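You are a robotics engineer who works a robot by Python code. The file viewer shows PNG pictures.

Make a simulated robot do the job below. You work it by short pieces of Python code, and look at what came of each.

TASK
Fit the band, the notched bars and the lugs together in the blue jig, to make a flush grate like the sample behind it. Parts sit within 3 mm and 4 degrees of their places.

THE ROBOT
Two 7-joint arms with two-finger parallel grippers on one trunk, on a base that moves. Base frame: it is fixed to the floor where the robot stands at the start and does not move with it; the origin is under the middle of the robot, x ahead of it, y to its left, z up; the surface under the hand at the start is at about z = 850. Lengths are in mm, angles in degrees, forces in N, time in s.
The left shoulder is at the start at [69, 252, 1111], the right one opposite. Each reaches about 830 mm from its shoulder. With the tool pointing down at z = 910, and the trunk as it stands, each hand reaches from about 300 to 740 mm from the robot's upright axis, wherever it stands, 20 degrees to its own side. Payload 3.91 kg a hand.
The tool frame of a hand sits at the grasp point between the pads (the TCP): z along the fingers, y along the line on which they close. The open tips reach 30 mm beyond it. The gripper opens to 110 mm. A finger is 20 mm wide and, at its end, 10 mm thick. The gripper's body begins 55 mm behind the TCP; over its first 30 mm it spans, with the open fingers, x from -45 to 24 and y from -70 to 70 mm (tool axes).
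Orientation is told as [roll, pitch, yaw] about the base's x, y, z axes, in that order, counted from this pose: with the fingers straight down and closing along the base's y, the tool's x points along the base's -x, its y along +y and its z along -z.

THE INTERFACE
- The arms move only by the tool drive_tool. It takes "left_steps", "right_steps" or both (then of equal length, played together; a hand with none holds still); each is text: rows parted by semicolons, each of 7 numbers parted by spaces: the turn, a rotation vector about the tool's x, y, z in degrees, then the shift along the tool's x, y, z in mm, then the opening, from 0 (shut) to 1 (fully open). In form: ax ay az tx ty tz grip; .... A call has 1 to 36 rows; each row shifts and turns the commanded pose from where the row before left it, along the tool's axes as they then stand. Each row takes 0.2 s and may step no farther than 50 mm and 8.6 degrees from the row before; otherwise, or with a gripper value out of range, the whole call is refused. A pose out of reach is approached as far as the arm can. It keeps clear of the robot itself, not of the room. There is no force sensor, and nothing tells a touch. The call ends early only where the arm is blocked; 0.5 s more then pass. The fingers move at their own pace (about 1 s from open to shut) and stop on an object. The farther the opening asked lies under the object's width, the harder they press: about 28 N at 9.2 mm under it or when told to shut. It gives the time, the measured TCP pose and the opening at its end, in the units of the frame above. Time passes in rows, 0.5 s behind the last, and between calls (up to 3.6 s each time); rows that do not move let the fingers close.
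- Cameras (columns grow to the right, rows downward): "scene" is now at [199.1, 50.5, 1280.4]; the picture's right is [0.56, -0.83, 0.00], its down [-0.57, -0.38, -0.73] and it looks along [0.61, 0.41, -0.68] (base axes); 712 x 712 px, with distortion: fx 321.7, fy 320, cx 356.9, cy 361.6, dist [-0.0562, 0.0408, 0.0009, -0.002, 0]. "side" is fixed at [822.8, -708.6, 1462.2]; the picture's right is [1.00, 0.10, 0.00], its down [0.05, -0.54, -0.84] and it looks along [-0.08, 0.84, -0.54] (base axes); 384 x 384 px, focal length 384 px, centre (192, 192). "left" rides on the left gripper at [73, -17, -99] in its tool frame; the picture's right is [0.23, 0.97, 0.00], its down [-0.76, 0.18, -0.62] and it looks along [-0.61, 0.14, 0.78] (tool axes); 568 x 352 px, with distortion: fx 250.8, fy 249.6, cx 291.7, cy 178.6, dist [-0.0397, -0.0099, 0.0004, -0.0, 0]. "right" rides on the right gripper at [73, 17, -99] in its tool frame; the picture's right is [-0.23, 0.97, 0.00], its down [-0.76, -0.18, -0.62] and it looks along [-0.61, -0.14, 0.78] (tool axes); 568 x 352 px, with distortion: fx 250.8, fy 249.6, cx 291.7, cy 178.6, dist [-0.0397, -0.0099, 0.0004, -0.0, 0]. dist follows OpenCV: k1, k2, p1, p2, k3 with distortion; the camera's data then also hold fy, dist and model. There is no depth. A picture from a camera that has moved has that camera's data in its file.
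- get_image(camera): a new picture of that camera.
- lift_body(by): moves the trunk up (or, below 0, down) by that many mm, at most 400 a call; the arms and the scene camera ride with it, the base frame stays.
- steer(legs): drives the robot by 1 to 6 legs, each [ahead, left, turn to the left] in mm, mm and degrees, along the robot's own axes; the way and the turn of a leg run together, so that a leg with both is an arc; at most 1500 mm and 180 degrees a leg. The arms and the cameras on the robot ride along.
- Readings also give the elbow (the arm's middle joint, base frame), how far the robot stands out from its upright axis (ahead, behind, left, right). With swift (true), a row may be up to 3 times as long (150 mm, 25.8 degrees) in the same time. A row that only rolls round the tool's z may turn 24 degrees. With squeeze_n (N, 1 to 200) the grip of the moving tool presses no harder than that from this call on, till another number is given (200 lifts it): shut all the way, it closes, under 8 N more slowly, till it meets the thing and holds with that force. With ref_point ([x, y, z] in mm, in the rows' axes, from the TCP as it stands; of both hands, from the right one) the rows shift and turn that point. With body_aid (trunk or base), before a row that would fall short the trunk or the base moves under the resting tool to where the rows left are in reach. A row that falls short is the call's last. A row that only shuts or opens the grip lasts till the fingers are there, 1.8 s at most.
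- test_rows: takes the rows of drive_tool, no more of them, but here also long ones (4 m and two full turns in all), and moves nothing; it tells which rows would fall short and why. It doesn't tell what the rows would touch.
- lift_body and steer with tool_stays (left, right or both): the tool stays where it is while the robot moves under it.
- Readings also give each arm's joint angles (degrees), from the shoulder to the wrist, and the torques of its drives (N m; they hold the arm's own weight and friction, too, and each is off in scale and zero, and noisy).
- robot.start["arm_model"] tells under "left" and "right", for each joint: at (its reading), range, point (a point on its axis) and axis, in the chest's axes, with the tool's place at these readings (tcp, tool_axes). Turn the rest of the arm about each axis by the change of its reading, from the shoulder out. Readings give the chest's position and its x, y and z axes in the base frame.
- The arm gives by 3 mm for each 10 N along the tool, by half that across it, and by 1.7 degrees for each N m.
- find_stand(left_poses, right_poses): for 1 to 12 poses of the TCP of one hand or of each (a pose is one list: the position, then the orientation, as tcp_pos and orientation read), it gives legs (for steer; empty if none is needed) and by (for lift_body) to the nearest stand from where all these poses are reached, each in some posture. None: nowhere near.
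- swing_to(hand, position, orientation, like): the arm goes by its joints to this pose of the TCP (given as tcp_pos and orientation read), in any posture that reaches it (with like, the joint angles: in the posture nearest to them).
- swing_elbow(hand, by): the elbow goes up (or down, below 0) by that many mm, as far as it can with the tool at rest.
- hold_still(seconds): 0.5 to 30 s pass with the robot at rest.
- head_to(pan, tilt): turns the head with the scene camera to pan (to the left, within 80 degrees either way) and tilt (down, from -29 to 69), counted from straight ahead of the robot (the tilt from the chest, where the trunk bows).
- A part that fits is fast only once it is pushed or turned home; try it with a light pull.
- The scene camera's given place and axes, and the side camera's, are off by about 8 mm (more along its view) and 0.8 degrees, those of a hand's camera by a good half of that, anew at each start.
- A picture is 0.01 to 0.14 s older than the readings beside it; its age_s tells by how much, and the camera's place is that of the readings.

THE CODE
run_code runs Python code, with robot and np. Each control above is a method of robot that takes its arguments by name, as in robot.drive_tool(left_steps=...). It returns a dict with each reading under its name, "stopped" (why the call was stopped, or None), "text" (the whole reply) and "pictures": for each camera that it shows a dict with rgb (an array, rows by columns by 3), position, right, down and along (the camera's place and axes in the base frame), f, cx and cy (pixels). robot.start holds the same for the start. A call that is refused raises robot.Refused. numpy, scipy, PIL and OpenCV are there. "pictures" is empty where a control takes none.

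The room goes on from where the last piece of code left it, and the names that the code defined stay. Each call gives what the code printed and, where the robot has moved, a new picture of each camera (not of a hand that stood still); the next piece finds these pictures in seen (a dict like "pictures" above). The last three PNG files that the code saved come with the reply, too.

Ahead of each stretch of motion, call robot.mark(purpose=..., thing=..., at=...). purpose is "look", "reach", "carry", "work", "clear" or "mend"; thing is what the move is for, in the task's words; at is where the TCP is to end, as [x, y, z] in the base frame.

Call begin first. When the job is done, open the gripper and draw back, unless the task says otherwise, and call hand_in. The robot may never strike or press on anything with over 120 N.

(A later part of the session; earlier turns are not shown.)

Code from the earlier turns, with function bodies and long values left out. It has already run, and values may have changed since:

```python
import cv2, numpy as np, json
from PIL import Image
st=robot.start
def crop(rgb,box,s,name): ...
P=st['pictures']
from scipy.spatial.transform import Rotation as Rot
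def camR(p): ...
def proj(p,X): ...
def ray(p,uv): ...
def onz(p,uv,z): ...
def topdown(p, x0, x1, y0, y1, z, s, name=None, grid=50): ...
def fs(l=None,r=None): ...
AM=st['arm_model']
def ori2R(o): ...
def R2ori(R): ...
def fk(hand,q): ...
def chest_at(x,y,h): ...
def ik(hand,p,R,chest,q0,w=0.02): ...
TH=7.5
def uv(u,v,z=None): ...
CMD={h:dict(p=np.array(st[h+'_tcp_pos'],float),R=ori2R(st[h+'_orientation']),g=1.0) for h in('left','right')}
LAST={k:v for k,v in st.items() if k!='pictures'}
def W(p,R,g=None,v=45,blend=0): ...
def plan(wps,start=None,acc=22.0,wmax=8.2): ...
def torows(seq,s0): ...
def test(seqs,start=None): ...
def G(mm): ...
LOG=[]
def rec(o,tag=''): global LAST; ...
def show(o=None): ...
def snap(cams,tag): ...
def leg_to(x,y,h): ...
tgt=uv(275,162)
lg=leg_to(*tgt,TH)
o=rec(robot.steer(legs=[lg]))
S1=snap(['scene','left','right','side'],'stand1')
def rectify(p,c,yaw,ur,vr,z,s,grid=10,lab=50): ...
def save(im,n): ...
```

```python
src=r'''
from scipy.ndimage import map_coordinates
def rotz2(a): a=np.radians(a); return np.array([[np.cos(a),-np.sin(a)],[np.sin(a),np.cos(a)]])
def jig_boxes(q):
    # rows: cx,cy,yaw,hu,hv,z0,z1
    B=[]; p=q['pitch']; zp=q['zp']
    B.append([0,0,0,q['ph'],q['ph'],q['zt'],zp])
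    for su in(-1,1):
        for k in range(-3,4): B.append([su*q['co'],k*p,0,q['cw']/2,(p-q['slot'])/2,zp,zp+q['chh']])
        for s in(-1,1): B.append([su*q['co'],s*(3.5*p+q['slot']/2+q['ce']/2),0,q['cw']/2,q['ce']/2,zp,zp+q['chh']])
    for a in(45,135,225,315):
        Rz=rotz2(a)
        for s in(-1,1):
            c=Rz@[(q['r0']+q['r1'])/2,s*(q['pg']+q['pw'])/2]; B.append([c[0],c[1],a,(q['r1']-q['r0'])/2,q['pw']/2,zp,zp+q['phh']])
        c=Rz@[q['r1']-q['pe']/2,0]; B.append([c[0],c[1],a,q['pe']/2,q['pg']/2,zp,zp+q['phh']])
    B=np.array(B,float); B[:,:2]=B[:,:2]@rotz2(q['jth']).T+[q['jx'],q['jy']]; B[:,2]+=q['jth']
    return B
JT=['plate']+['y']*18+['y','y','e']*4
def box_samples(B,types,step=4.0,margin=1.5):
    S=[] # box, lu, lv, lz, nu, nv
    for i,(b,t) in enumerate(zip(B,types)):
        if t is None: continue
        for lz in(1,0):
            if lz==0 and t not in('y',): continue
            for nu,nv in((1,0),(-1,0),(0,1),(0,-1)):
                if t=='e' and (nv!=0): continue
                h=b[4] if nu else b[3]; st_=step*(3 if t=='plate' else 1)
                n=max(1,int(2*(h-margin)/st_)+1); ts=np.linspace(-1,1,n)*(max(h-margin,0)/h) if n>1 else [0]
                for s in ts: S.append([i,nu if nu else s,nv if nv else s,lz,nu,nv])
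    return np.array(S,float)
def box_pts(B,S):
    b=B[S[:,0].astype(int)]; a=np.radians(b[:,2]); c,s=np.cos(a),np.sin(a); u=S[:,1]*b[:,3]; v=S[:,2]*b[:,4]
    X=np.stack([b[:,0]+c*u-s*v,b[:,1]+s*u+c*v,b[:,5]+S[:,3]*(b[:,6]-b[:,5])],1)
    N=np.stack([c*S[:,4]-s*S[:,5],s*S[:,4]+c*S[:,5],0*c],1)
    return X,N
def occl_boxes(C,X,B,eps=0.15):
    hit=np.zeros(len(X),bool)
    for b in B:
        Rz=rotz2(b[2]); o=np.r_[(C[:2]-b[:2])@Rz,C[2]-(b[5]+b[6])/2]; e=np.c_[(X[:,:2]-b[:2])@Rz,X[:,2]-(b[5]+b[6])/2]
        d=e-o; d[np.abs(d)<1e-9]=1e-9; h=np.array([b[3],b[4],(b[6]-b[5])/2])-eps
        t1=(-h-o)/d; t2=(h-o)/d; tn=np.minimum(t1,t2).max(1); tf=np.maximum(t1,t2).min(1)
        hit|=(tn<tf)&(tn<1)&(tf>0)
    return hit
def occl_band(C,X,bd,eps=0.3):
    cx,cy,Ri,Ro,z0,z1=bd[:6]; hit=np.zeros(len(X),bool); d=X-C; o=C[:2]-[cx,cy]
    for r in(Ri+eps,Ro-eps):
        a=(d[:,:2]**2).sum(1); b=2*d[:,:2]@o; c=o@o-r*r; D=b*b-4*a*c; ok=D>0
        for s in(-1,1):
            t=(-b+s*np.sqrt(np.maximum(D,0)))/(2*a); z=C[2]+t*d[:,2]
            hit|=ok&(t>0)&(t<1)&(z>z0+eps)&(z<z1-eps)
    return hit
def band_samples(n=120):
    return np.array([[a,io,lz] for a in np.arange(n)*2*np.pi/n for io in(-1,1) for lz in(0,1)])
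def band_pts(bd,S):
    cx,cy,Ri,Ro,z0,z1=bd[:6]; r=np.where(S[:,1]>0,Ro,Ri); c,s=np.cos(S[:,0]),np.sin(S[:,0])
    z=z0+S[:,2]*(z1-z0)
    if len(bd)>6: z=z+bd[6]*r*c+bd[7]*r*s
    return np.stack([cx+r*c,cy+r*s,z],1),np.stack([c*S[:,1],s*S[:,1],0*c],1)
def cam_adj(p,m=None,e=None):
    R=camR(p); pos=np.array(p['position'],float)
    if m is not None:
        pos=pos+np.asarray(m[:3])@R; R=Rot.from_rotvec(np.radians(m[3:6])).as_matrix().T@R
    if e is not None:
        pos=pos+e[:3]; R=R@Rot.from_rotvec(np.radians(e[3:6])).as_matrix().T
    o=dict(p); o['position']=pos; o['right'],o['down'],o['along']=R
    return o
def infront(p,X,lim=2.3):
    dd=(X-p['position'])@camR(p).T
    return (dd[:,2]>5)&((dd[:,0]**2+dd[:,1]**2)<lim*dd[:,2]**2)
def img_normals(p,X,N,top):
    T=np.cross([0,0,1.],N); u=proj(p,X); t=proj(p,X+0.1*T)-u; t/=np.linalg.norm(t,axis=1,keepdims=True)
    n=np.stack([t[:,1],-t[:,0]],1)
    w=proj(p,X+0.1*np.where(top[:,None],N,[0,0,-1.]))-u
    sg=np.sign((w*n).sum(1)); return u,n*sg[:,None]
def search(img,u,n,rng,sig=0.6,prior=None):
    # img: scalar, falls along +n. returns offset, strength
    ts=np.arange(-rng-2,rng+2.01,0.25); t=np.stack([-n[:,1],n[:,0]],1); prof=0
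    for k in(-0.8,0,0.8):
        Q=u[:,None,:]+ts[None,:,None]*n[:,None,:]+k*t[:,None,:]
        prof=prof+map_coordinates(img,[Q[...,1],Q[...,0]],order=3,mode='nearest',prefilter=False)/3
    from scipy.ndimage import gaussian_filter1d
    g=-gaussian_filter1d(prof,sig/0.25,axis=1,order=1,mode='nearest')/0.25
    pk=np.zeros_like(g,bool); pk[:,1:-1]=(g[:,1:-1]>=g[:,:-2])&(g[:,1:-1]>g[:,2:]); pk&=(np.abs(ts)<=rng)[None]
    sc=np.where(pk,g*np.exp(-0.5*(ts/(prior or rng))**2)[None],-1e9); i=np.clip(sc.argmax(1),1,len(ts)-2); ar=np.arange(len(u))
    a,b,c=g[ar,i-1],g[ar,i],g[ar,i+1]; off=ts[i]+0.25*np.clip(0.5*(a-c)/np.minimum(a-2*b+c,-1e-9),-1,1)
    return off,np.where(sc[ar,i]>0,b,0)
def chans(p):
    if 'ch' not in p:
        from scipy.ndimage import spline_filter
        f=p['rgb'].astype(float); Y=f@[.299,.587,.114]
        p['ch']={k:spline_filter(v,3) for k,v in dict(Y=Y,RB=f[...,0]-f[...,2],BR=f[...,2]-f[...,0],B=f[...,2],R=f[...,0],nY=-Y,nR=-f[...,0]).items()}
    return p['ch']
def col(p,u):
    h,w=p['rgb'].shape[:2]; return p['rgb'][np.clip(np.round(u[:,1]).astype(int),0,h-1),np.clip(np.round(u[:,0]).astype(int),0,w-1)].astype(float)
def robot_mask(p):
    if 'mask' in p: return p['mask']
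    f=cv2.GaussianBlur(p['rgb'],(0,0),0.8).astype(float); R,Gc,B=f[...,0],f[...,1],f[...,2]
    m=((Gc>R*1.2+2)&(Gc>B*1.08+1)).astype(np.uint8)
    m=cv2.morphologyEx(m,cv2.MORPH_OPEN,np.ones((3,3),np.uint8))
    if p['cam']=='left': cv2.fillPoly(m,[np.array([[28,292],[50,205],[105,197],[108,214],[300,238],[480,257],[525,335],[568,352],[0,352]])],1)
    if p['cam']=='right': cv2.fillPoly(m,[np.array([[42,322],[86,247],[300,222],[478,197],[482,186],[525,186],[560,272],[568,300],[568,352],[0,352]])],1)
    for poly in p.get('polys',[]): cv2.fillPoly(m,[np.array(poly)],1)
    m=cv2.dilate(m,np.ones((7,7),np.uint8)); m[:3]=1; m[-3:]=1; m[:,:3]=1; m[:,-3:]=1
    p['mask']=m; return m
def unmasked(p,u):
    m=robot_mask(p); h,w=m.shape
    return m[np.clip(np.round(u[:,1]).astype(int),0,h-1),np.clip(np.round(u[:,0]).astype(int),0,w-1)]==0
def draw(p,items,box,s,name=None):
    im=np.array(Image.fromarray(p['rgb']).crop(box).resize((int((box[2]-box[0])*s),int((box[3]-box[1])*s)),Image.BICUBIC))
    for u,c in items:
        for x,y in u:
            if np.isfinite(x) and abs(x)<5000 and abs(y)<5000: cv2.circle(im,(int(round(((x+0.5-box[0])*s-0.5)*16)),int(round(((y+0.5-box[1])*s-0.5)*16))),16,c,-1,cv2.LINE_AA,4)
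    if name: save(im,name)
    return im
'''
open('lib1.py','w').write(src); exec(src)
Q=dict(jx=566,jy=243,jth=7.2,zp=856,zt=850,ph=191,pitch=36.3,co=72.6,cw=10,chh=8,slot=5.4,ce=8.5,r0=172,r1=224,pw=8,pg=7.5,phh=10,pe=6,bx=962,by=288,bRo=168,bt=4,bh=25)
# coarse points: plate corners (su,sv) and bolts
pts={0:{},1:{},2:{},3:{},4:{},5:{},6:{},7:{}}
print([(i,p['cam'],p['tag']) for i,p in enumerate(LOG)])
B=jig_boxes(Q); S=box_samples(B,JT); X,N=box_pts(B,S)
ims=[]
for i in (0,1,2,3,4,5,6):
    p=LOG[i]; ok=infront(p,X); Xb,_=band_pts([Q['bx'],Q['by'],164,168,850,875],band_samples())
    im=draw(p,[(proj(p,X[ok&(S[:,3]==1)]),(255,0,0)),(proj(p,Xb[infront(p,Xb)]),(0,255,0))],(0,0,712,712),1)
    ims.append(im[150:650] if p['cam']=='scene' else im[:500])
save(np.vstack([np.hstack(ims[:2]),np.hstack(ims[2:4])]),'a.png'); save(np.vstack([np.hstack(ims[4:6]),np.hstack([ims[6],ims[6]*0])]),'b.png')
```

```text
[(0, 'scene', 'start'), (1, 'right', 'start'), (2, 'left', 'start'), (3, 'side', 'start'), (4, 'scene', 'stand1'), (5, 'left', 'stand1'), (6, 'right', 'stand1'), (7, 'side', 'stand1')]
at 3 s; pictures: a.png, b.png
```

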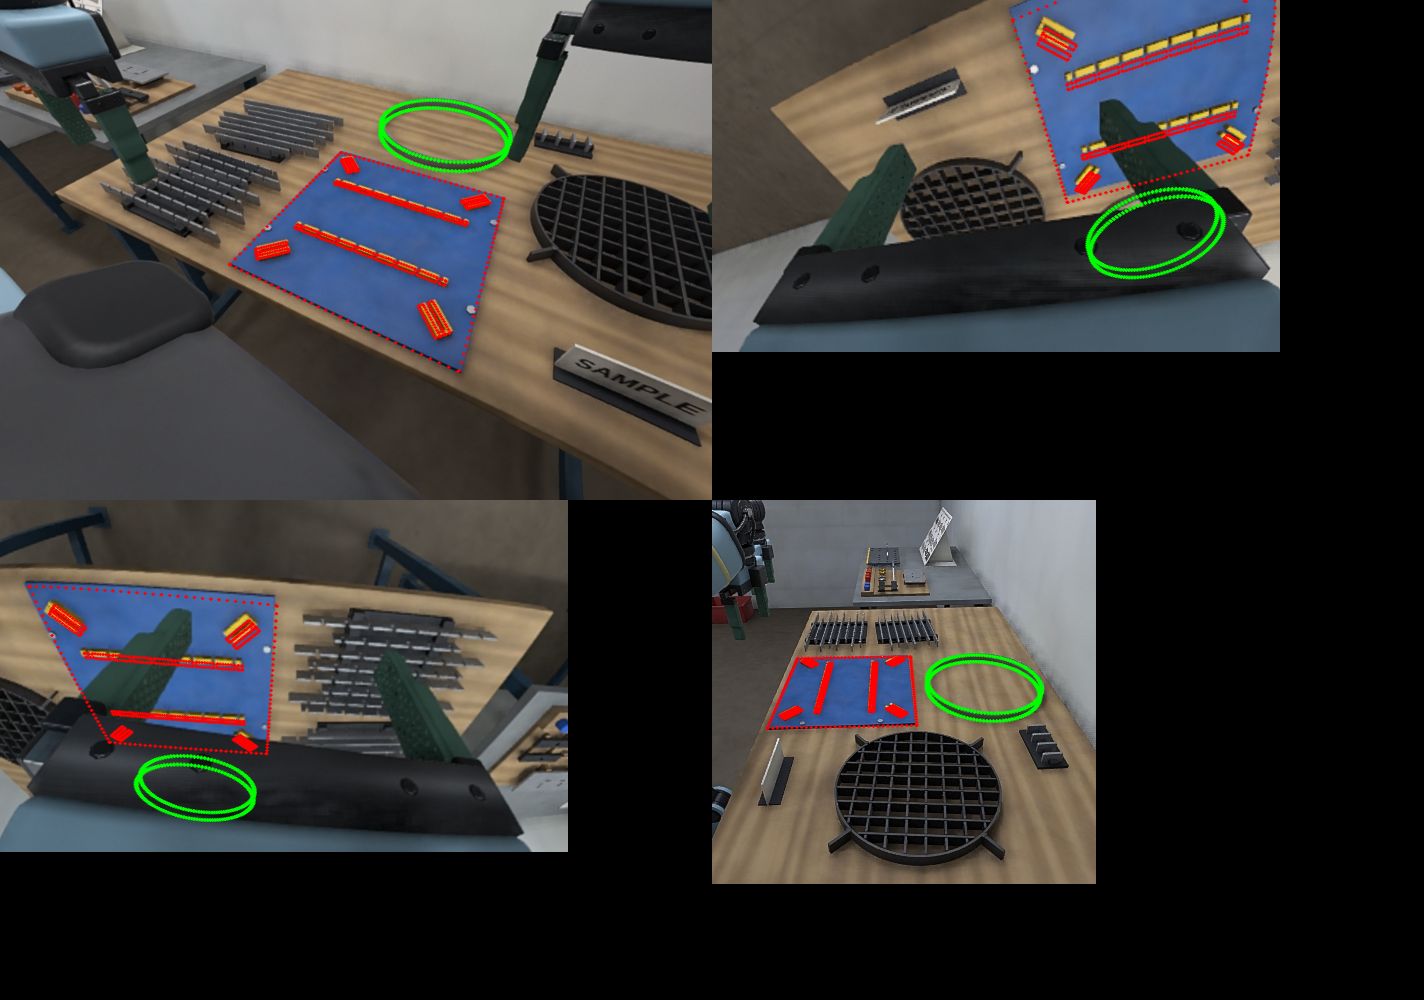

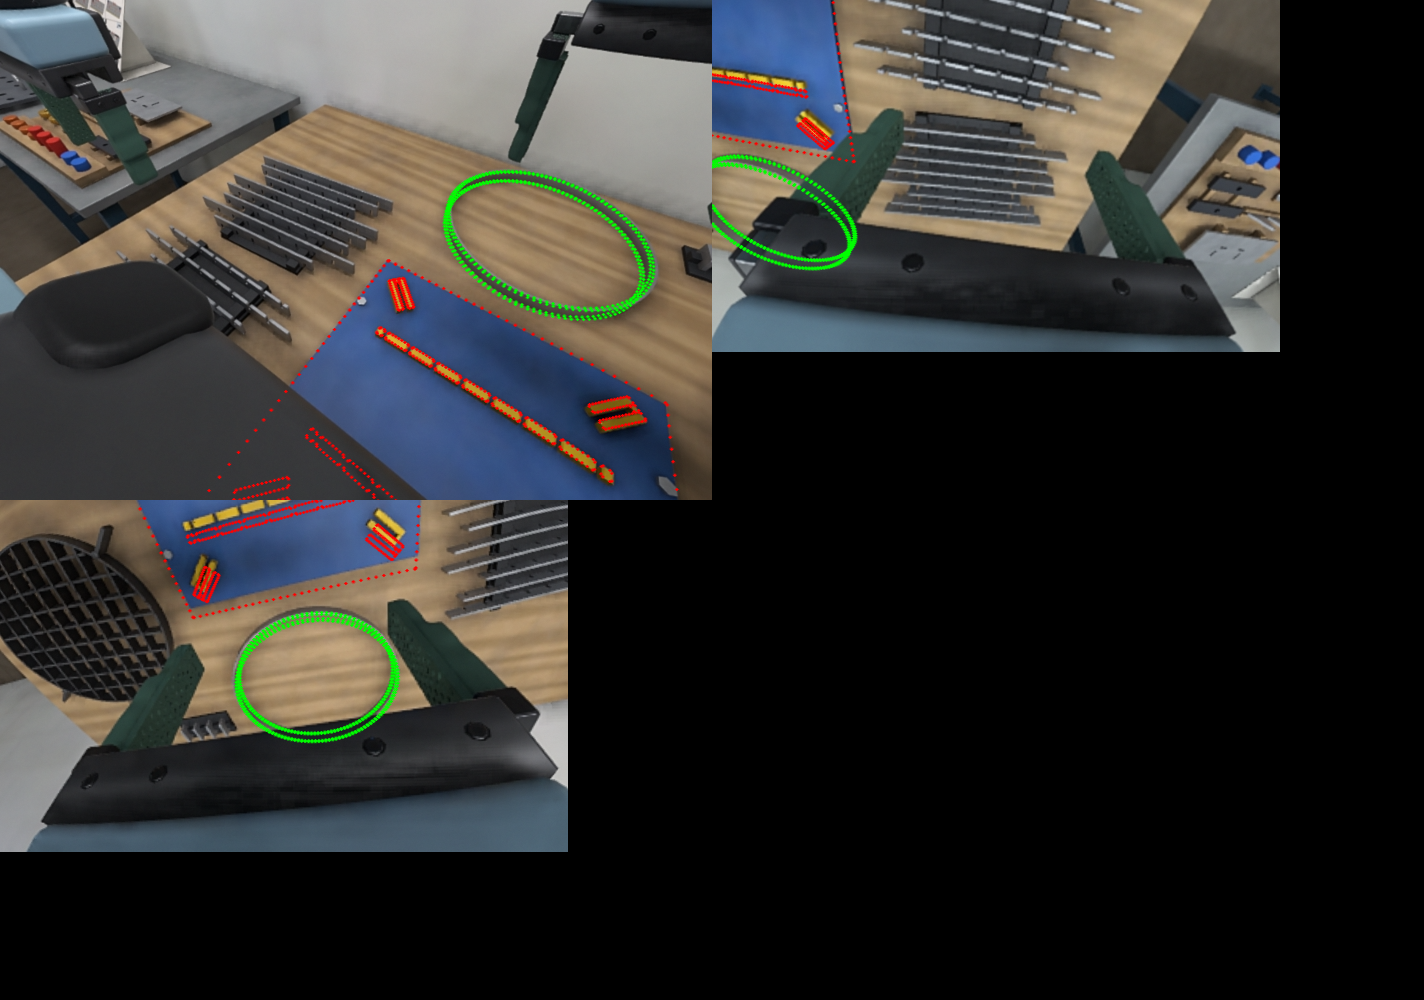

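```python
src=r'''
SIG0=dict(jx=30,jy=30,jth=3,zp=8,zt=5,ph=5,pitch=1,co=3,cw=2,chh=3,slot=1,ce=2,r0=5,r1=5,pw=2,pg=2,phh=3,pe=2,bx=30,by=30,bRo=6,bt=1,bh=3)
MS=dict(scene=[5,5,8,.6,.6,.6],side=[5,5,8,.6,.6,.6],left=[3,3,4,.35,.35,.35],right=[3,3,4,.35,.35,.35])
MNT={c:np.zeros(6) for c in MS}
def band_of(q): return [q['bx'],q['by'],q['bRo']-q['bt'],q['bRo'],q['zt'],q['zt']+q['bh']]
def camof(p): return cam_adj(p,MNT[p['cam']],p.get('e'))
def gn(fun,x0,steps,iters=6,verbose=False):
    x=np.array(x0,float)
    for it in range(iters):
        r,rob=fun(x); w=np.where(rob,1/np.sqrt(1+(r/1.5)**2),1)
        J=np.stack([(fun(x+np.eye(len(x))[k]*steps[k])[0]-r)/steps[k] for k in range(len(x))],1)
        A=J*w[:,None]; H=A.T@A; dx=-np.linalg.solve(H,A.T@(r*w)); x+=dx
    return x,np.linalg.inv(H)
def ba(pics,resfun,keys,Q,Q0,SIG,iters=4,esig=(1.0,0.06),mount=True):
    cams=sorted({p['cam'] for p in pics}) if mount else []; nk=len(keys); nc=len(cams)
    x=np.r_[[Q[k] for k in keys],np.ravel([MNT[c] for c in cams]),np.ravel([p.get('e',np.zeros(6)) for p in pics])]
    xp=np.r_[[Q0[k] for k in keys],np.zeros(6*nc+6*len(pics))]
    sg=np.r_[[SIG[k] for k in keys],np.ravel([MS[c] for c in cams]),np.ravel([p.get('esig',[esig[0]]*3+[esig[1]]*3) for p in pics])]
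    for it in range(iters):
        H=np.diag(1/sg**2); g=(x-xp)/sg**2; stats=[]
        for i,p in enumerate(pics):
            mi=list(nk+6*cams.index(p['cam'])+np.arange(6)) if mount else []
            ei=list(nk+6*nc+6*i+np.arange(6)); idx=list(range(nk))+mi+ei
            def f(xx):
                q=dict(Q); q.update(zip(keys,xx[:nk]))
                return resfun(p,cam_adj(p,xx[mi] if mount else MNT[p['cam']],xx[ei]),q)
            r=f(x)
            if len(r)==0: continue
            J=np.zeros((len(r),len(idx)))
            for j,k in enumerate(idx):
                xx=x.copy(); xx[k]+=1e-3; J[:,j]=(f(xx)-r)/1e-3
            w=1/(1+(r/1.0)**2)*p.get('w',1.0)
            H[np.ix_(idx,idx)]+=J.T@(J*w[:,None]); g[idx]+=J.T@(r*w); stats.append((len(r),round(float(np.median(np.abs(r))),2)))
        x=x-np.linalg.solve(H,g)
    Q.update(zip(keys,map(float,x[:nk])))
    for j,c in enumerate(cams): MNT[c]=x[nk+6*j:nk+6*j+6]
    for i,p in enumerate(pics): p['e']=x[nk+6*nc+6*i:nk+6*nc+6*i+6]
    sd=np.sqrt(np.diag(np.linalg.inv(H)))
    return dict(zip(keys,sd[:nk])),stats,sd
def measure_jig(p,q,rng,band=None,extra=None,plate=True):
    c=camof(p); C=c['position']; B=jig_boxes(q); S=box_samples(B,JT); X,N=box_pts(B,S); top=S[:,3]==1
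    ok=infront(c,X)&(top|(((C-X)*N).sum(1)>0.15*np.linalg.norm(C-X,axis=1)))&~occl_boxes(C,X,B if extra is None else np.vstack([B,extra]))
    if band is not None: ok&=~occl_band(C,X,band,-1.0)
    if extra is not None: ok&=~occl_boxes(C,X,extra,-0.8)
    if not plate: ok&=S[:,0]>0
    S,X,N,top=S[ok],X[ok],N[ok],top[ok]
    if len(S)==0: return S,np.zeros((0,2)),np.zeros((0,2))
    u,n=img_normals(c,X,N,top); ch=chans(p); pl=S[:,0]==0
    off=np.zeros(len(S)); sr=np.zeros(len(S))
    for m,k in((pl,'BR'),(~pl&top,'Y'),(~top,'RB')):
        if m.any(): off[m],sr[m]=search(ch[k],u[m],n[m],rng)
    e=u+off[:,None]*n; ci=col(p,e-1.3*n); co=col(p,e+2.5*n)
    good=unmasked(p,e)&(sr>5)&np.where(pl,(ci[:,2]>ci[:,0]*1.3)&(co[:,0]>co[:,2]),(ci[:,0]>ci[:,2]*1.25)&(top|(co[:,2]>co[:,0])))
    # bottom edges only where the side is wide enough
    Xt=X.copy(); Xt[:,2]=B[S[:,0].astype(int),6]; good&=top|(np.abs(((proj(c,Xt)-u)*n).sum(1))>3)
    good&=~(pl&(((C-X)*N).sum(1)>0))
    return S[good],e[good],n[good]
def measure_band(p,bd,rng,onblue=False,boxes=None,n=160):
    c=camof(p); C=c['position']; S=band_samples(n); X,N=band_pts(bd,S); top=S[:,2]==1
    face=((C-X)*N).sum(1)/np.linalg.norm(C-X,axis=1)
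    ok=infront(c,X)&(top|(face>0.1))&~occl_band(C,X,bd)
    if boxes is not None: ok&=~occl_boxes(C,X,boxes,-0.5)
    S,X,N,top,face=S[ok],X[ok],N[ok],top[ok],face[ok]
    if len(S)==0: return S,np.zeros((0,2)),np.zeros((0,2))
    u,nn=img_normals(c,X,N,top); ch=chans(p); off=np.zeros(len(S)); sr=np.zeros(len(S))
    sets=((top&(face>0.08),'Y'),(top&(face<=0.08),'R' if onblue else 'B'),(~top,'RB' if onblue else 'nR'))
    for m,k in sets:
        if m.any(): off[m],sr[m]=search(ch[k],u[m],nn[m],rng)
    e=u+off[:,None]*nn; good=unmasked(p,e)&(sr>3)
    return S[good],e[good],nn[good]
'''
open('lib2.py','w').write(src); exec(src)
LOG[4]['polys']=[[[0,410],[210,410],[225,475],[500,712],[0,712]]]
LOG[3]['esig']=[.01]*3+[.001]*3
t3=lambda x,y:(x/3-0.33,y/3-0.33)
man={0:{('b',1,1):(326,319),('b',-1,1):(268,377),('b',1,-1):(494,372),('b',-1,-1):(471,459),('c',1,1):(341,301),('c',1,-1):(504,348),('c',-1,-1):(463,518),('c',-1,1):(231,412)},
1:{('b',-1,-1):(322,69),('b',1,-1):(350,165),('b',1,1):(544,110),('c',-1,-1):(298,8),('c',1,-1):(353,195),('c',1,1):(539,147)},
2:{('b',-1,-1):(52,135),('b',-1,1):(267,149),('b',1,1):(264,227),('c',-1,-1):(26,82),('c',-1,1):(275,96)},
3:{('b',-1,-1):t3(271,669),('b',1,-1):t3(504,662),('b',1,1):t3(510,469),('b',-1,1):t3(331,474),('c',-1,-1):t3(167,685),('c',1,-1):t3(609,669),('c',1,1):t3(587,465),('c',-1,1):t3(252,471)},
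4:{('b',1,1):(361.3,450.6),('b',1,-1):(668,636),('c',1,1):(387.3,410),('c',1,-1):(665.5,554)},
5:{('b',1,1):(126,108)},6:{('b',1,-1):(167.5,54),('c',1,-1):(190,108),('c',1,1):(416,56)}}
for i in man: LOG[i]['man']=man[i]
Q.update(bu=100,bv=182); SIG0.update(bu=5,bv=5); Q0=dict(Q)
def res_man(p,c,q):
    X=[np.r_[rotz2(q['jth'])@([su*q['bu'],sv*q['bv']] if k=='b' else [su*q['ph'],sv*q['ph']])+[q['jx'],q['jy']],q['zp']+(4 if k=='b' else 0)] for (k,su,sv) in p['man']]
    return (proj(c,np.array(X))-np.array(list(p['man'].values()))).ravel()/1.5
sd,stats,_=ba(LOG[:7],res_man,['jx','jy','jth','zp','ph','bu','bv'],Q,Q0,SIG0,iters=10)
print({k:(round(Q[k],2),round(sd[k],2)) for k in sd},stats,MNT)
def res_e(p,c,q):
    r=[]
    if 'mj' in p and len(p['mj'][0]):
        S,e,n=p['mj']; r.append(((proj(c,box_pts(jig_boxes(q),S)[0])-e)*n).sum(1)/0.5)
    if 'mb' in p and len(p['mb'][0]):
        S,e,n=p['mb']; r.append(((proj(c,band_pts(band_of(q),S)[0])-e)*n).sum(1)/0.6)
    return np.concatenate(r) if r else np.zeros(0)
for rng in (2.5,2,1.5):
    for p in LOG[:7]: p['mj']=measure_jig(p,Q,rng); p['w']=0.3
    sd,stats,_=ba(LOG[:7],res_e,[k for k in SIG0 if k not in('bu','bv','bx','by','bRo','bt','bh')],Q,Q0,SIG0,iters=3)
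print({k:(round(Q[k],2),round(sd[k],2)) for k in sd},stats,MNT)
for i,z in((4,(440,310,670,480)),(6,(220,95,410,240)),(3,(205,140,345,230))):
    p=LOG[i]; Xb,_=band_pts(band_of(Q),band_samples()); draw(p,[(proj(camof(p),Xb),(0,255,0))],z,5,'abc'[(4,6,3).index(i)]+'.png')
```

```text
{'jx': (554.87, np.float64(2.82)), 'jy': (241.45, np.float64(2.58)), 'jth': (7.63, np.float64(0.21)), 'zp': (856.99, np.float64(3.01)), 'ph': (189.1, np.float64(0.82)), 'bu': (99.82, np.float64(0.76)), 'bv': (181.54, np.float64(0.95))} [(16, 0.32), (12, 0.24), (10, 0.31), (16, 0.23), (8, 0.04), (2, 0.02), (6, 0.16)] {'scene': array([-4.64,  5.57, -3.35, -0.32, -0.25, -0.28]), 'side': array([-1.67,  0.15, -1.  , -0.15, -0.26,  0.3 ]), 'left': array([-0.02,  0.34,  0.27, -0.03, -0.02,  0.2 ]), 'right': array([ 0.44,  2.7 ,  1.81, -0.34,  0.06, -0.08])}
{'jx': (556.19, np.float64(2.14)), 'jy': (241.21, np.float64(2.03)), 'jth': (7.83, np.float64(0.12)), 'zp': (859.45, np.float64(2.38)), 'zt': (850.0, np.float64(5.0)), 'ph': (189.48, np.float64(0.49)), 'pitch': (36.02, np.float64(0.1)), 'co': (72.23, np.float64(0.19)), 'cw': (10.44, np.float64(0.12)), 'chh': (9.36, np.float64(0.19)), 'slot': (5.33, np.float64(0.2)), 'ce': (9.03, np.float64(0.34)), 'r0': (171.07, np.float64(0.47)), 'r1': (222.79, np.float64(0.58)), 'pw': (8.8, np.float64(0.12)), 'pg': (7.16, np.float64(0.18)), 'phh': (9.93, np.float64(0.2)), 'pe': (5.89, np.float64(0.36))} [(748, 0.26), (517, 0.42), (384, 0.43), (589, 0.26), (363, 0.26), (168, 0.37), (238, 0.42)] {'scene': array([-7.15,  6.02, -2.91, -0.15,  0.08, -0.7 ]), 'side': array([ 0.78,  0.77, -2.69, -0.13, -0.29,  0.43]), 'left': array([ 0.63, -0.16, -0.72, -0.38, -0.11,  0.33]), 'right': array([-0.43,  2.81,  2.51, -0.58,  0.23, -0.14])}
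at 3 s; pictures: a.png, b.png, c.png
```

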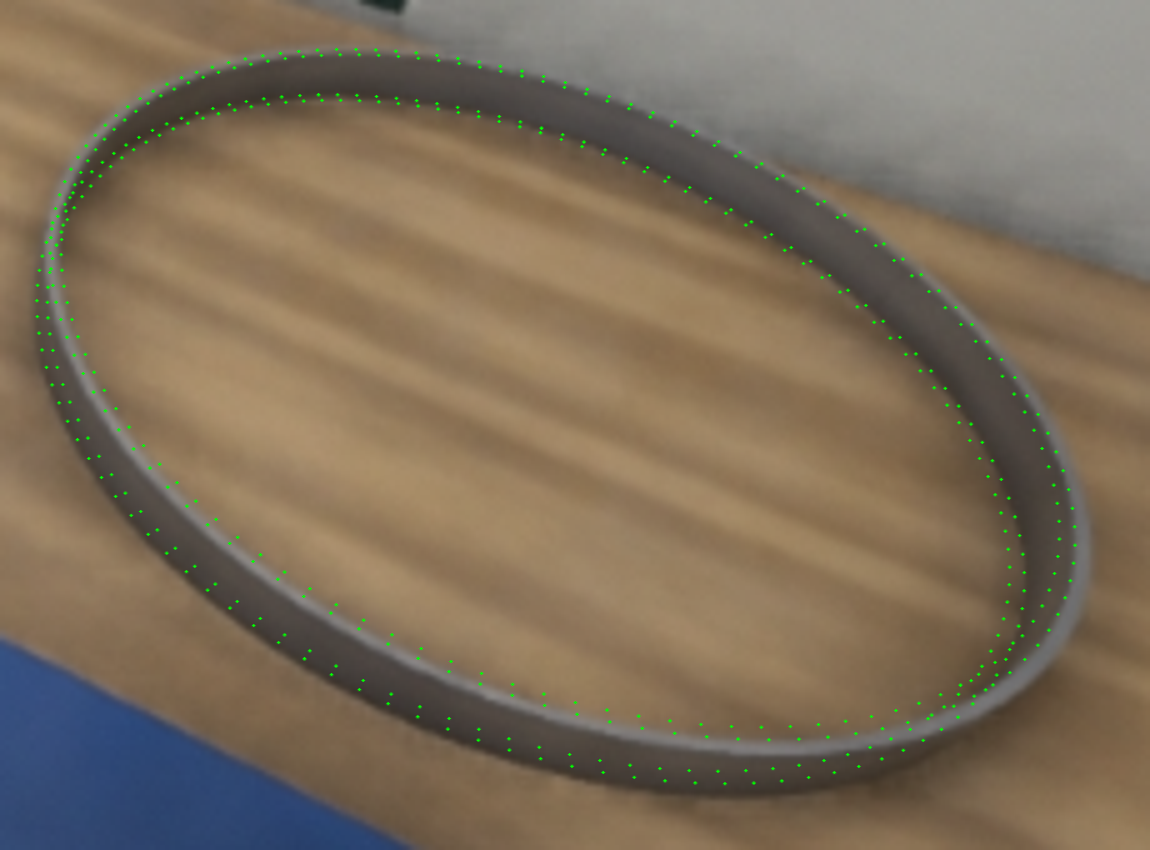

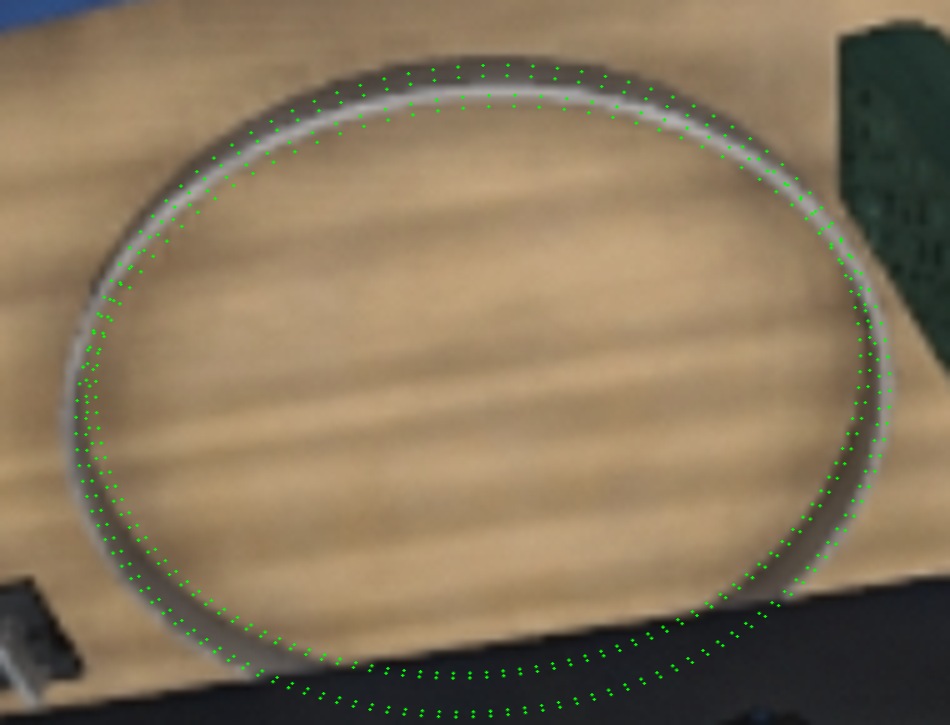

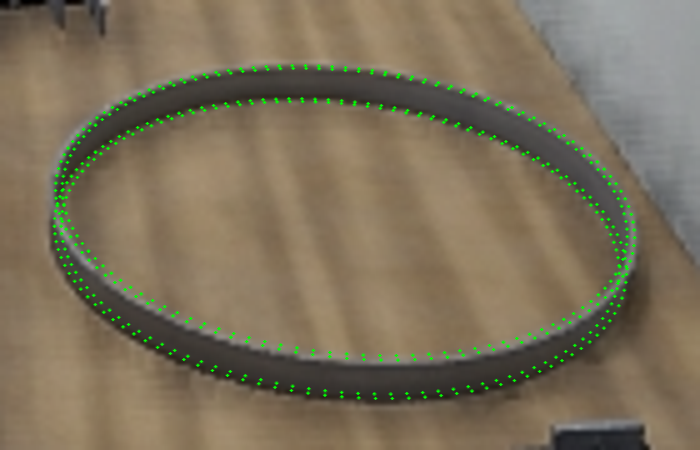

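```python
def pq(sd): print({k:(round(float(Q[k]),2),round(float(sd[k]),2)) for k in sd})
KEYS=[k for k in SIG0 if k not in('bu','bv')]
Q.update(bx=959,by=286,bRo=170); Q0.update(bRo=170,pitch=36)
for rng in (3,2.5,2,1.5):
    for p in LOG[:7]: p['mj']=measure_jig(p,Q,1.5); p['mb']=measure_band(p,band_of(Q),rng)
    sd,stats,_=ba(LOG[:7],res_e,KEYS,Q,Q0,SIG0,iters=3)
pq(sd); print(stats,MNT); print([p['e'].round(2) for p in LOG[:7]])
for i,z in((4,(440,310,670,480)),(6,(220,95,410,240))):
    p=LOG[i]; Xb,_=band_pts(band_of(Q),band_samples()); draw(p,[(proj(camof(p),Xb),(0,255,0)),(p['mb'][1],(255,0,0))],z,5,'abc'[(4,6,3).index(i)]+'.png')
p=LOG[4]; draw(p,[(proj(camof(p),box_pts(jig_boxes(Q),p['mj'][0])[0]),(0,255,0)),(p['mj'][1],(255,0,0))],(500,520,680,650),7,'c.png');
```

```text
{'jx': (555.76, 2.09), 'jy': (241.1, 2.0), 'jth': (7.86, 0.12), 'zp': (859.33, 2.12), 'zt': (851.01, 2.15), 'ph': (189.38, 0.47), 'pitch': (36.0, 0.1), 'co': (72.2, 0.18), 'cw': (10.44, 0.12), 'chh': (9.35, 0.19), 'slot': (5.33, 0.2), 'ce': (9.04, 0.34), 'r0': (170.99, 0.45), 'r1': (222.68, 0.56), 'pw': (8.78, 0.12), 'pg': (7.18, 0.18), 'phh': (9.92, 0.2), 'pe': (5.91, 0.37), 'bx': (959.45, 2.58), 'by': (286.1, 2.35), 'bRo': (170.85, 0.47), 'bt': (5.04, 0.17), 'bh': (25.4, 0.22)}
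[(1125, 0.27), (530, 0.43), (384, 0.44), (1057, 0.28), (808, 0.27), (269, 0.38), (548, 0.32)] {'scene': array([-8.21,  6.26, -2.62, -0.18,  0.18, -0.74]), 'side': array([ 0.6 ,  0.43, -1.27, -0.14, -0.31,  0.39]), 'left': array([ 0.08, -0.44, -0.48, -0.34, -0.09,  0.33]), 'right': array([-0.51,  3.1 ,  2.88, -0.47,  0.26, -0.2 ])}
[array([-0.27, -0.15, -0.06,  0.  ,  0.01, -0.01]), array([ 0.58,  0.15,  0.36,  0.  , -0.04, -0.02]), array([-0.43,  0.29, -0.77,  0.02,  0.01,  0.  ]), array([ 0., -0., -0., -0.,  0.,  0.]), array([-0.12,  0.3 , -0.09, -0.01, -0.01,  0.01]), array([ 0.41, -0.24,  0.77, -0.01, -0.02, -0.01]), array([-0.18, -0.32, -0.28, -0.01,  0.03,  0.03])]
at 3 s; pictures: a.png, b.png, c.png
```

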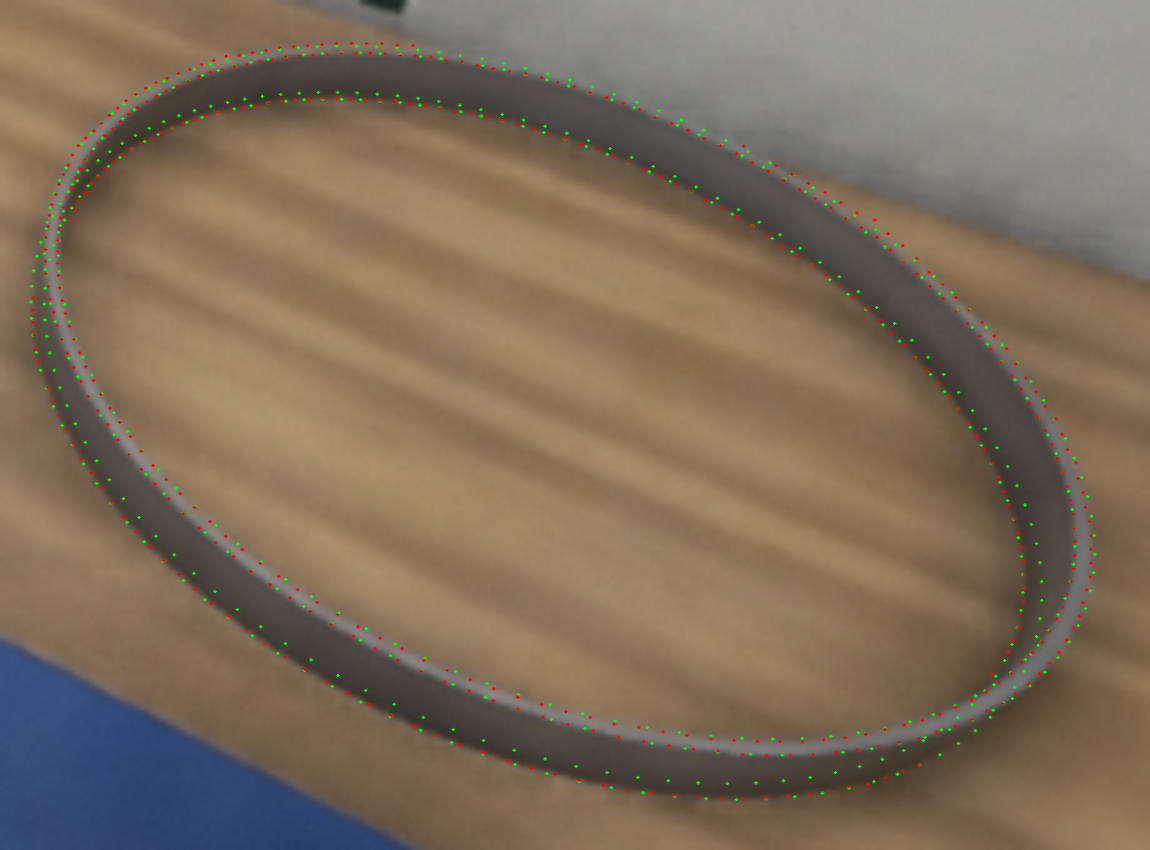

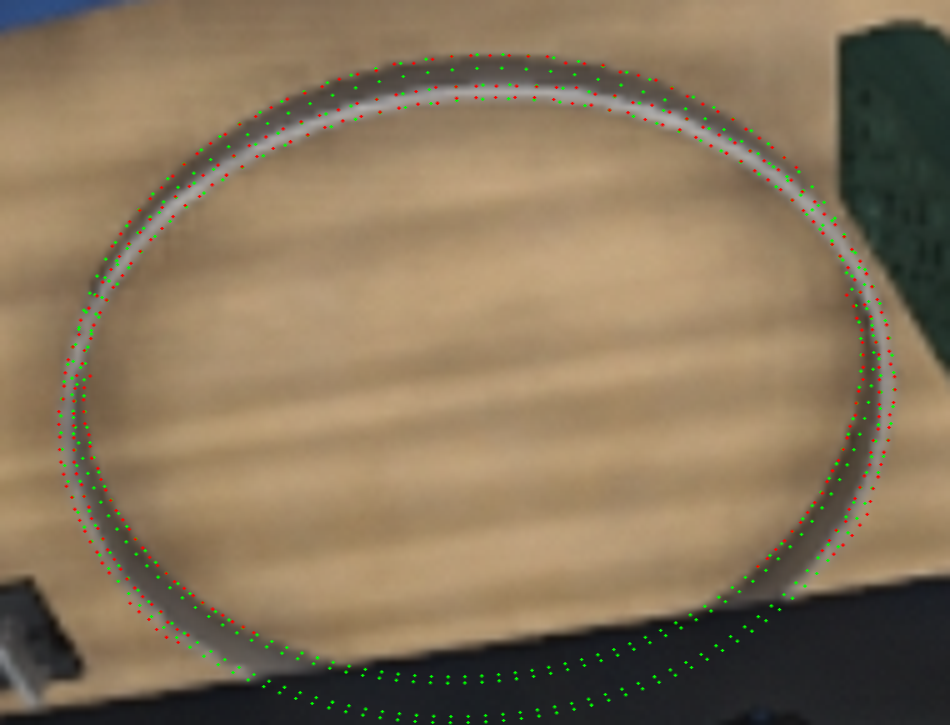

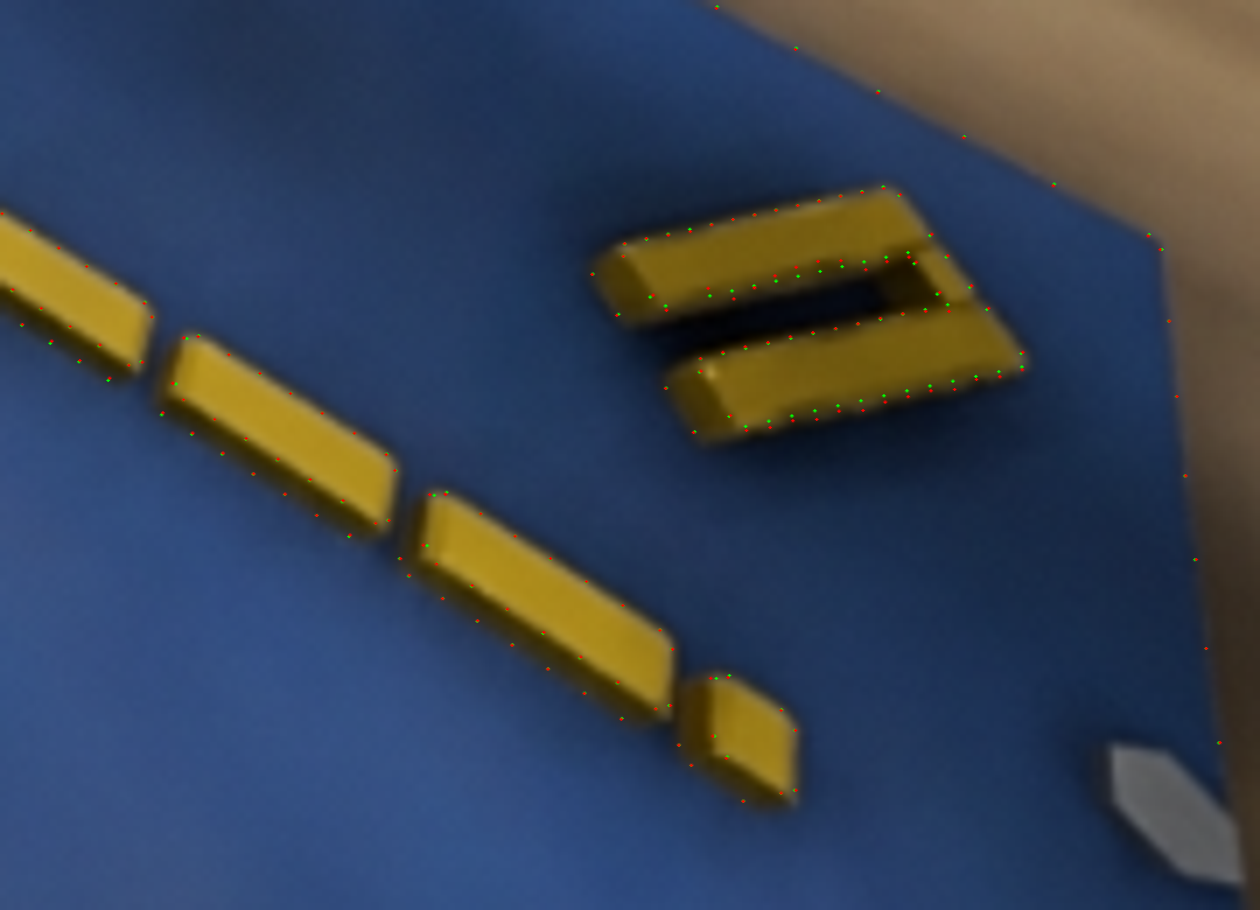

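```python
TH=Q['jth']; a=np.radians(TH); U=np.array([np.cos(a),np.sin(a)]); V=np.array([-np.sin(a),np.cos(a)]); U3=np.r_[U,0]; V3=np.r_[V,0]; Z3=np.array([0,0,1.])
def sync(hands=('left','right')):
    for h in hands: CMD[h]['p']=np.array(LAST[h+'_tcp_pos'],float); CMD[h]['R']=ori2R(LAST[h+'_orientation'])
HIST=[]
def stepgrip(seq,g):
    return [(p,R,g) for p,R,_ in seq]
def go(seqs,**kw):
    n=len(list(seqs.values())[0]); o=None
    for i in range(0,n,36):
        part={h:seqs[h][i:i+36] for h in seqs}
        o=rec(robot.drive_tool(**{h+'_steps':torows(part[h],CMD[h]) for h in part},**kw))
        for h in part:
            p,R,g=part[h][-1]; CMD[h]=dict(p=p.copy(),R=R.copy(),g=g)
        if o['stopped']: print('STOPPED',o['stopped'],o['text']); break
    for h in seqs:
        dp=np.array(o[h+'_tcp_pos'])-CMD[h]['p']; dr=np.degrees(Rot.from_matrix(ori2R(o[h+'_orientation'])@CMD[h]['R'].T).as_rotvec())
        HIST.append((h,dict(CMD[h]),{k:v for k,v in o.items() if k!='pictures'}))
        print(h,n,'rows t=',o['time'],'cmd',CMD[h]['p'].round(1),'read-cmd',dp.round(1),dr.round(2),'open',o[h+'_opening'],'q',o[h+'_joint angles'])
    return o
def L3(p): return [round(float(x),1) for x in p]
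sync()
Rb=ori2R([0,-15,TH]); BC=np.array([Q['bx'],Q['by'],0])
gl=BC+168*V3-5*U3+887.5*Z3; gr=BC-168*V3-5*U3+887.5*Z3
hl=gl-45*U3+85*Z3; hr=gr-45*U3+85*Z3
sq=plan({'right':[W(hr,Rb)]}); sq['right']=stepgrip(sq['right'],G(44)); test(sq)
robot.mark(purpose='reach',thing='band',at=L3(gr))
o=go(sq)
robot.mark(purpose='reach',thing='band',at=L3(gl))
o=rec(robot.swing_to(hand='left',position=L3(hl),orientation=[0,-15,TH],like=o['right_joint angles'])); show()
CMD['left'].update(p=hl.copy(),R=Rb.copy())
o=rec(robot.head_to(pan=0,tilt=50)); print(o['text'])
S2=snap(['scene','left','right'],'bandhover')
```

```text
test: 10 rows: every row is in reach
right 10 rows t= 5.2 cmd [932.9 112.8 972.5] read-cmd [ 0.5  0.5 -1.2] [ 0.08  0.11 -0.04] open 43.7 q [123.7, 26.4, -89.9, 72.5, 82.7, -83.0, 46.4]
stopped None | time 9.3 | left_tcp_pos [887.4, 445.3, 972.1] | left_orientation [0.0, -15.0, 8.0] | left_opening 110.1 | right_tcp_pos [933.2, 113.6, 971.1] | right_orientation [0.1, -14.9, 7.8] | right_opening 43.7 | robot x, y, heading [256.4, 197.1, 7.4] | left_joint angles [120.8, 25.5, -85.8, 72.7, 79.2, -85.3, 47.6] | right_joint angles [123.3, 26.3, -90.1, 72.5, 82.6, -82.7, 46.4] | chest position [304.6, 203.1, 1122.1] | 
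time: 10.7
left_tcp_pos: [887.3, 445.2, 972.6]
left_orientation: [-0.1, -15.0, 8.0]
left_opening: 110.1
left_joint angles: [120.8, 25.6, -85.7, 72.8, 79.2, -85.3, 47.7]
left_joint torques: [20.49, 0.05, 7.2, -0.66, -0.33, 0.05, 0.12]
left_elbow: [582.4, 608.9, 1122.3]
right_tcp_pos: [933.2, 113.5, 971.7]
right_orientation: [0.1, -14.9, 7.8]
right_opening: 43.7
right_joint angles: [123.3, 26.3, -90.0, 72.5, 82.6, -82.7, 46.4]
right_joint torques: [24.28, -1.7, 5.9, -0.21, -0.07, 0.29, -0.25]
right_elbow: [678.5, -124.2, 1139.7]
trunk travel left (down, up): [-375.0, 139.0]
robot x, y, heading: [256.5, 197.1, 7.4]
stands out: [690.0, 299.0, 439.0, 441.0]
chest position: [304.7, 203.1, 1122.1]
chest axes: [[0.8688, 0.115, -0.4817], [-0.1312, 0.9914, 0.0], [0.4775, 0.0632, 0.8763]]
head pan, tilt: [0.1, 49.9]
at 11 s; pictures: scene, right, left, side
```

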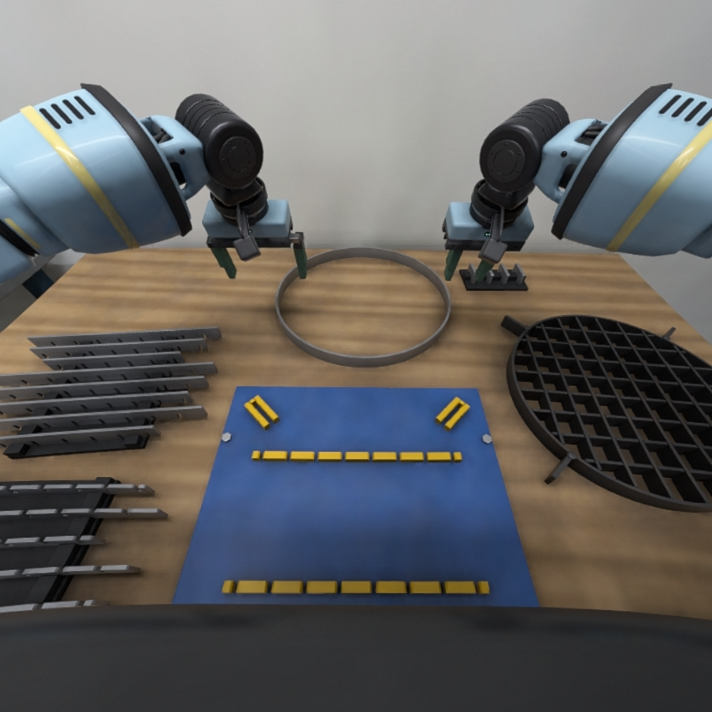

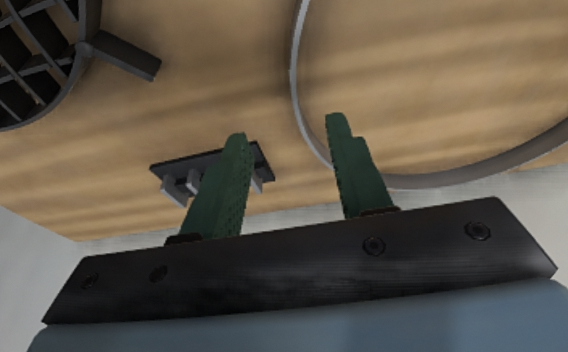

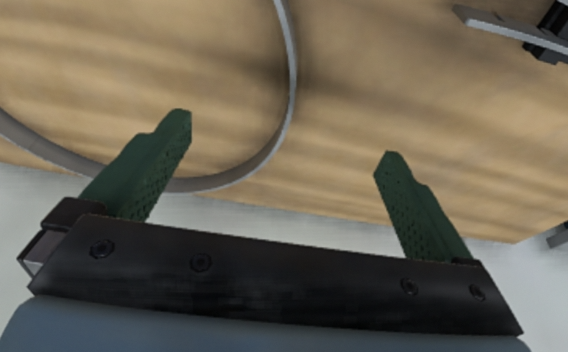

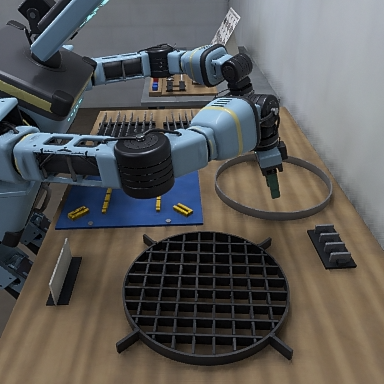

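```python
print([(i,p['cam'],p['tag']) for i,p in enumerate(LOG)])
LOG[8]['polys']=[[[0,603],[712,603],[712,712],[0,712]],[[0,80],[310,80],[310,285],[0,285]],[[440,80],[712,80],[712,285],[440,285]]]
PICS=[LOG[i] for i in(0,1,2,3,4,5,6,8,9,10)]
for rng in (5,3.5,2.5,1.5,1.5):
    for p in PICS:
        r_=rng if p['tag']=='bandhover' else 1.5
        p['mj']=measure_jig(p,Q,min(r_,3)); p['mb']=measure_band(p,band_of(Q),r_); p['w']=0.3
    sd,stats,_=ba(PICS,res_e,KEYS,Q,Q0,SIG0,iters=3)
pq(sd); print(stats,MNT); print([p['e'].round(2) for p in PICS])
for i,z,s in((8,(200,230,520,610),3),(9,(0,0,568,250),2.5),(10,(0,0,568,250),2.5)):
    p=LOG[i]; Xb,_=band_pts(band_of(Q),band_samples()); c=camof(p); draw(p,[(proj(c,Xb[infront(c,Xb)]),(0,255,0)),(p['mb'][1],(255,0,0)),(p['mj'][1],(255,0,0))],z,s,'abc'[i-8]+'.png')
```

```text
[(0, 'scene', 'start'), (1, 'right', 'start'), (2, 'left', 'start'), (3, 'side', 'start'), (4, 'scene', 'stand1'), (5, 'left', 'stand1'), (6, 'right', 'stand1'), (7, 'side', 'stand1'), (8, 'scene', 'bandhover'), (9, 'left', 'bandhover'), (10, 'right', 'bandhover')]
{'jx': (554.66, 1.46), 'jy': (241.81, 1.51), 'jth': (7.87, 0.08), 'zp': (859.74, 1.92), 'zt': (851.32, 1.94), 'ph': (188.71, 0.33), 'pitch': (35.84, 0.07), 'co': (71.98, 0.13), 'cw': (10.32, 0.09), 'chh': (9.35, 0.18), 'slot': (5.17, 0.17), 'ce': (9.18, 0.27), 'r0': (170.46, 0.33), 'r1': (221.94, 0.4), 'pw': (8.75, 0.11), 'pg': (7.14, 0.16), 'phh': (9.94, 0.19), 'pe': (5.88, 0.34), 'bx': (956.85, 1.65), 'by': (286.7, 1.65), 'bRo': (170.02, 0.32), 'bt': (4.72, 0.11), 'bh': (25.26, 0.16)}
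[(1124, 0.27), (531, 0.44), (383, 0.45), (1059, 0.3), (811, 0.23), (269, 0.38), (548, 0.29), (865, 0.2), (179, 0.37), (153, 0.38)] {'scene': array([-8.86,  6.51, -1.57, -0.2 ,  0.16, -0.74]), 'side': array([-0.5 , -0.43,  3.43, -0.14, -0.34,  0.39]), 'left': array([-0.97, -0.9 ,  0.12, -0.36, -0.03,  0.37]), 'right': array([ 1.02,  1.59,  2.99, -0.47,  0.22, -0.24])}
[array([-0.1 ,  0.21, -0.05,  0.01,  0.01, -0.  ]), array([ 0.88,  0.13,  0.63,  0.01, -0.06, -0.02]), array([-0.57,  0.88, -0.61,  0.02,  0.01,  0.01]), array([-0.,  0., -0., -0.,  0.,  0.]), array([-0.57,  0.05, -0.19, -0.01, -0.01,  0.01]), array([-0.27, -0.31,  0.79, -0.02, -0.02, -0.02]), array([-0.37, -0.81, -0.3 , -0.01,  0.03,  0.03]), array([ 0.21, -0.26,  0.04, -0.  , -0.  , -0.  ]), array([ 0.96, -0.6 , -0.03,  0.02, -0.01,  0.  ]), array([-0.12,  0.67, -0.39, -0.01,  0.01,  0.01])]
at 11 s; pictures: a.png, b.png, c.png
```

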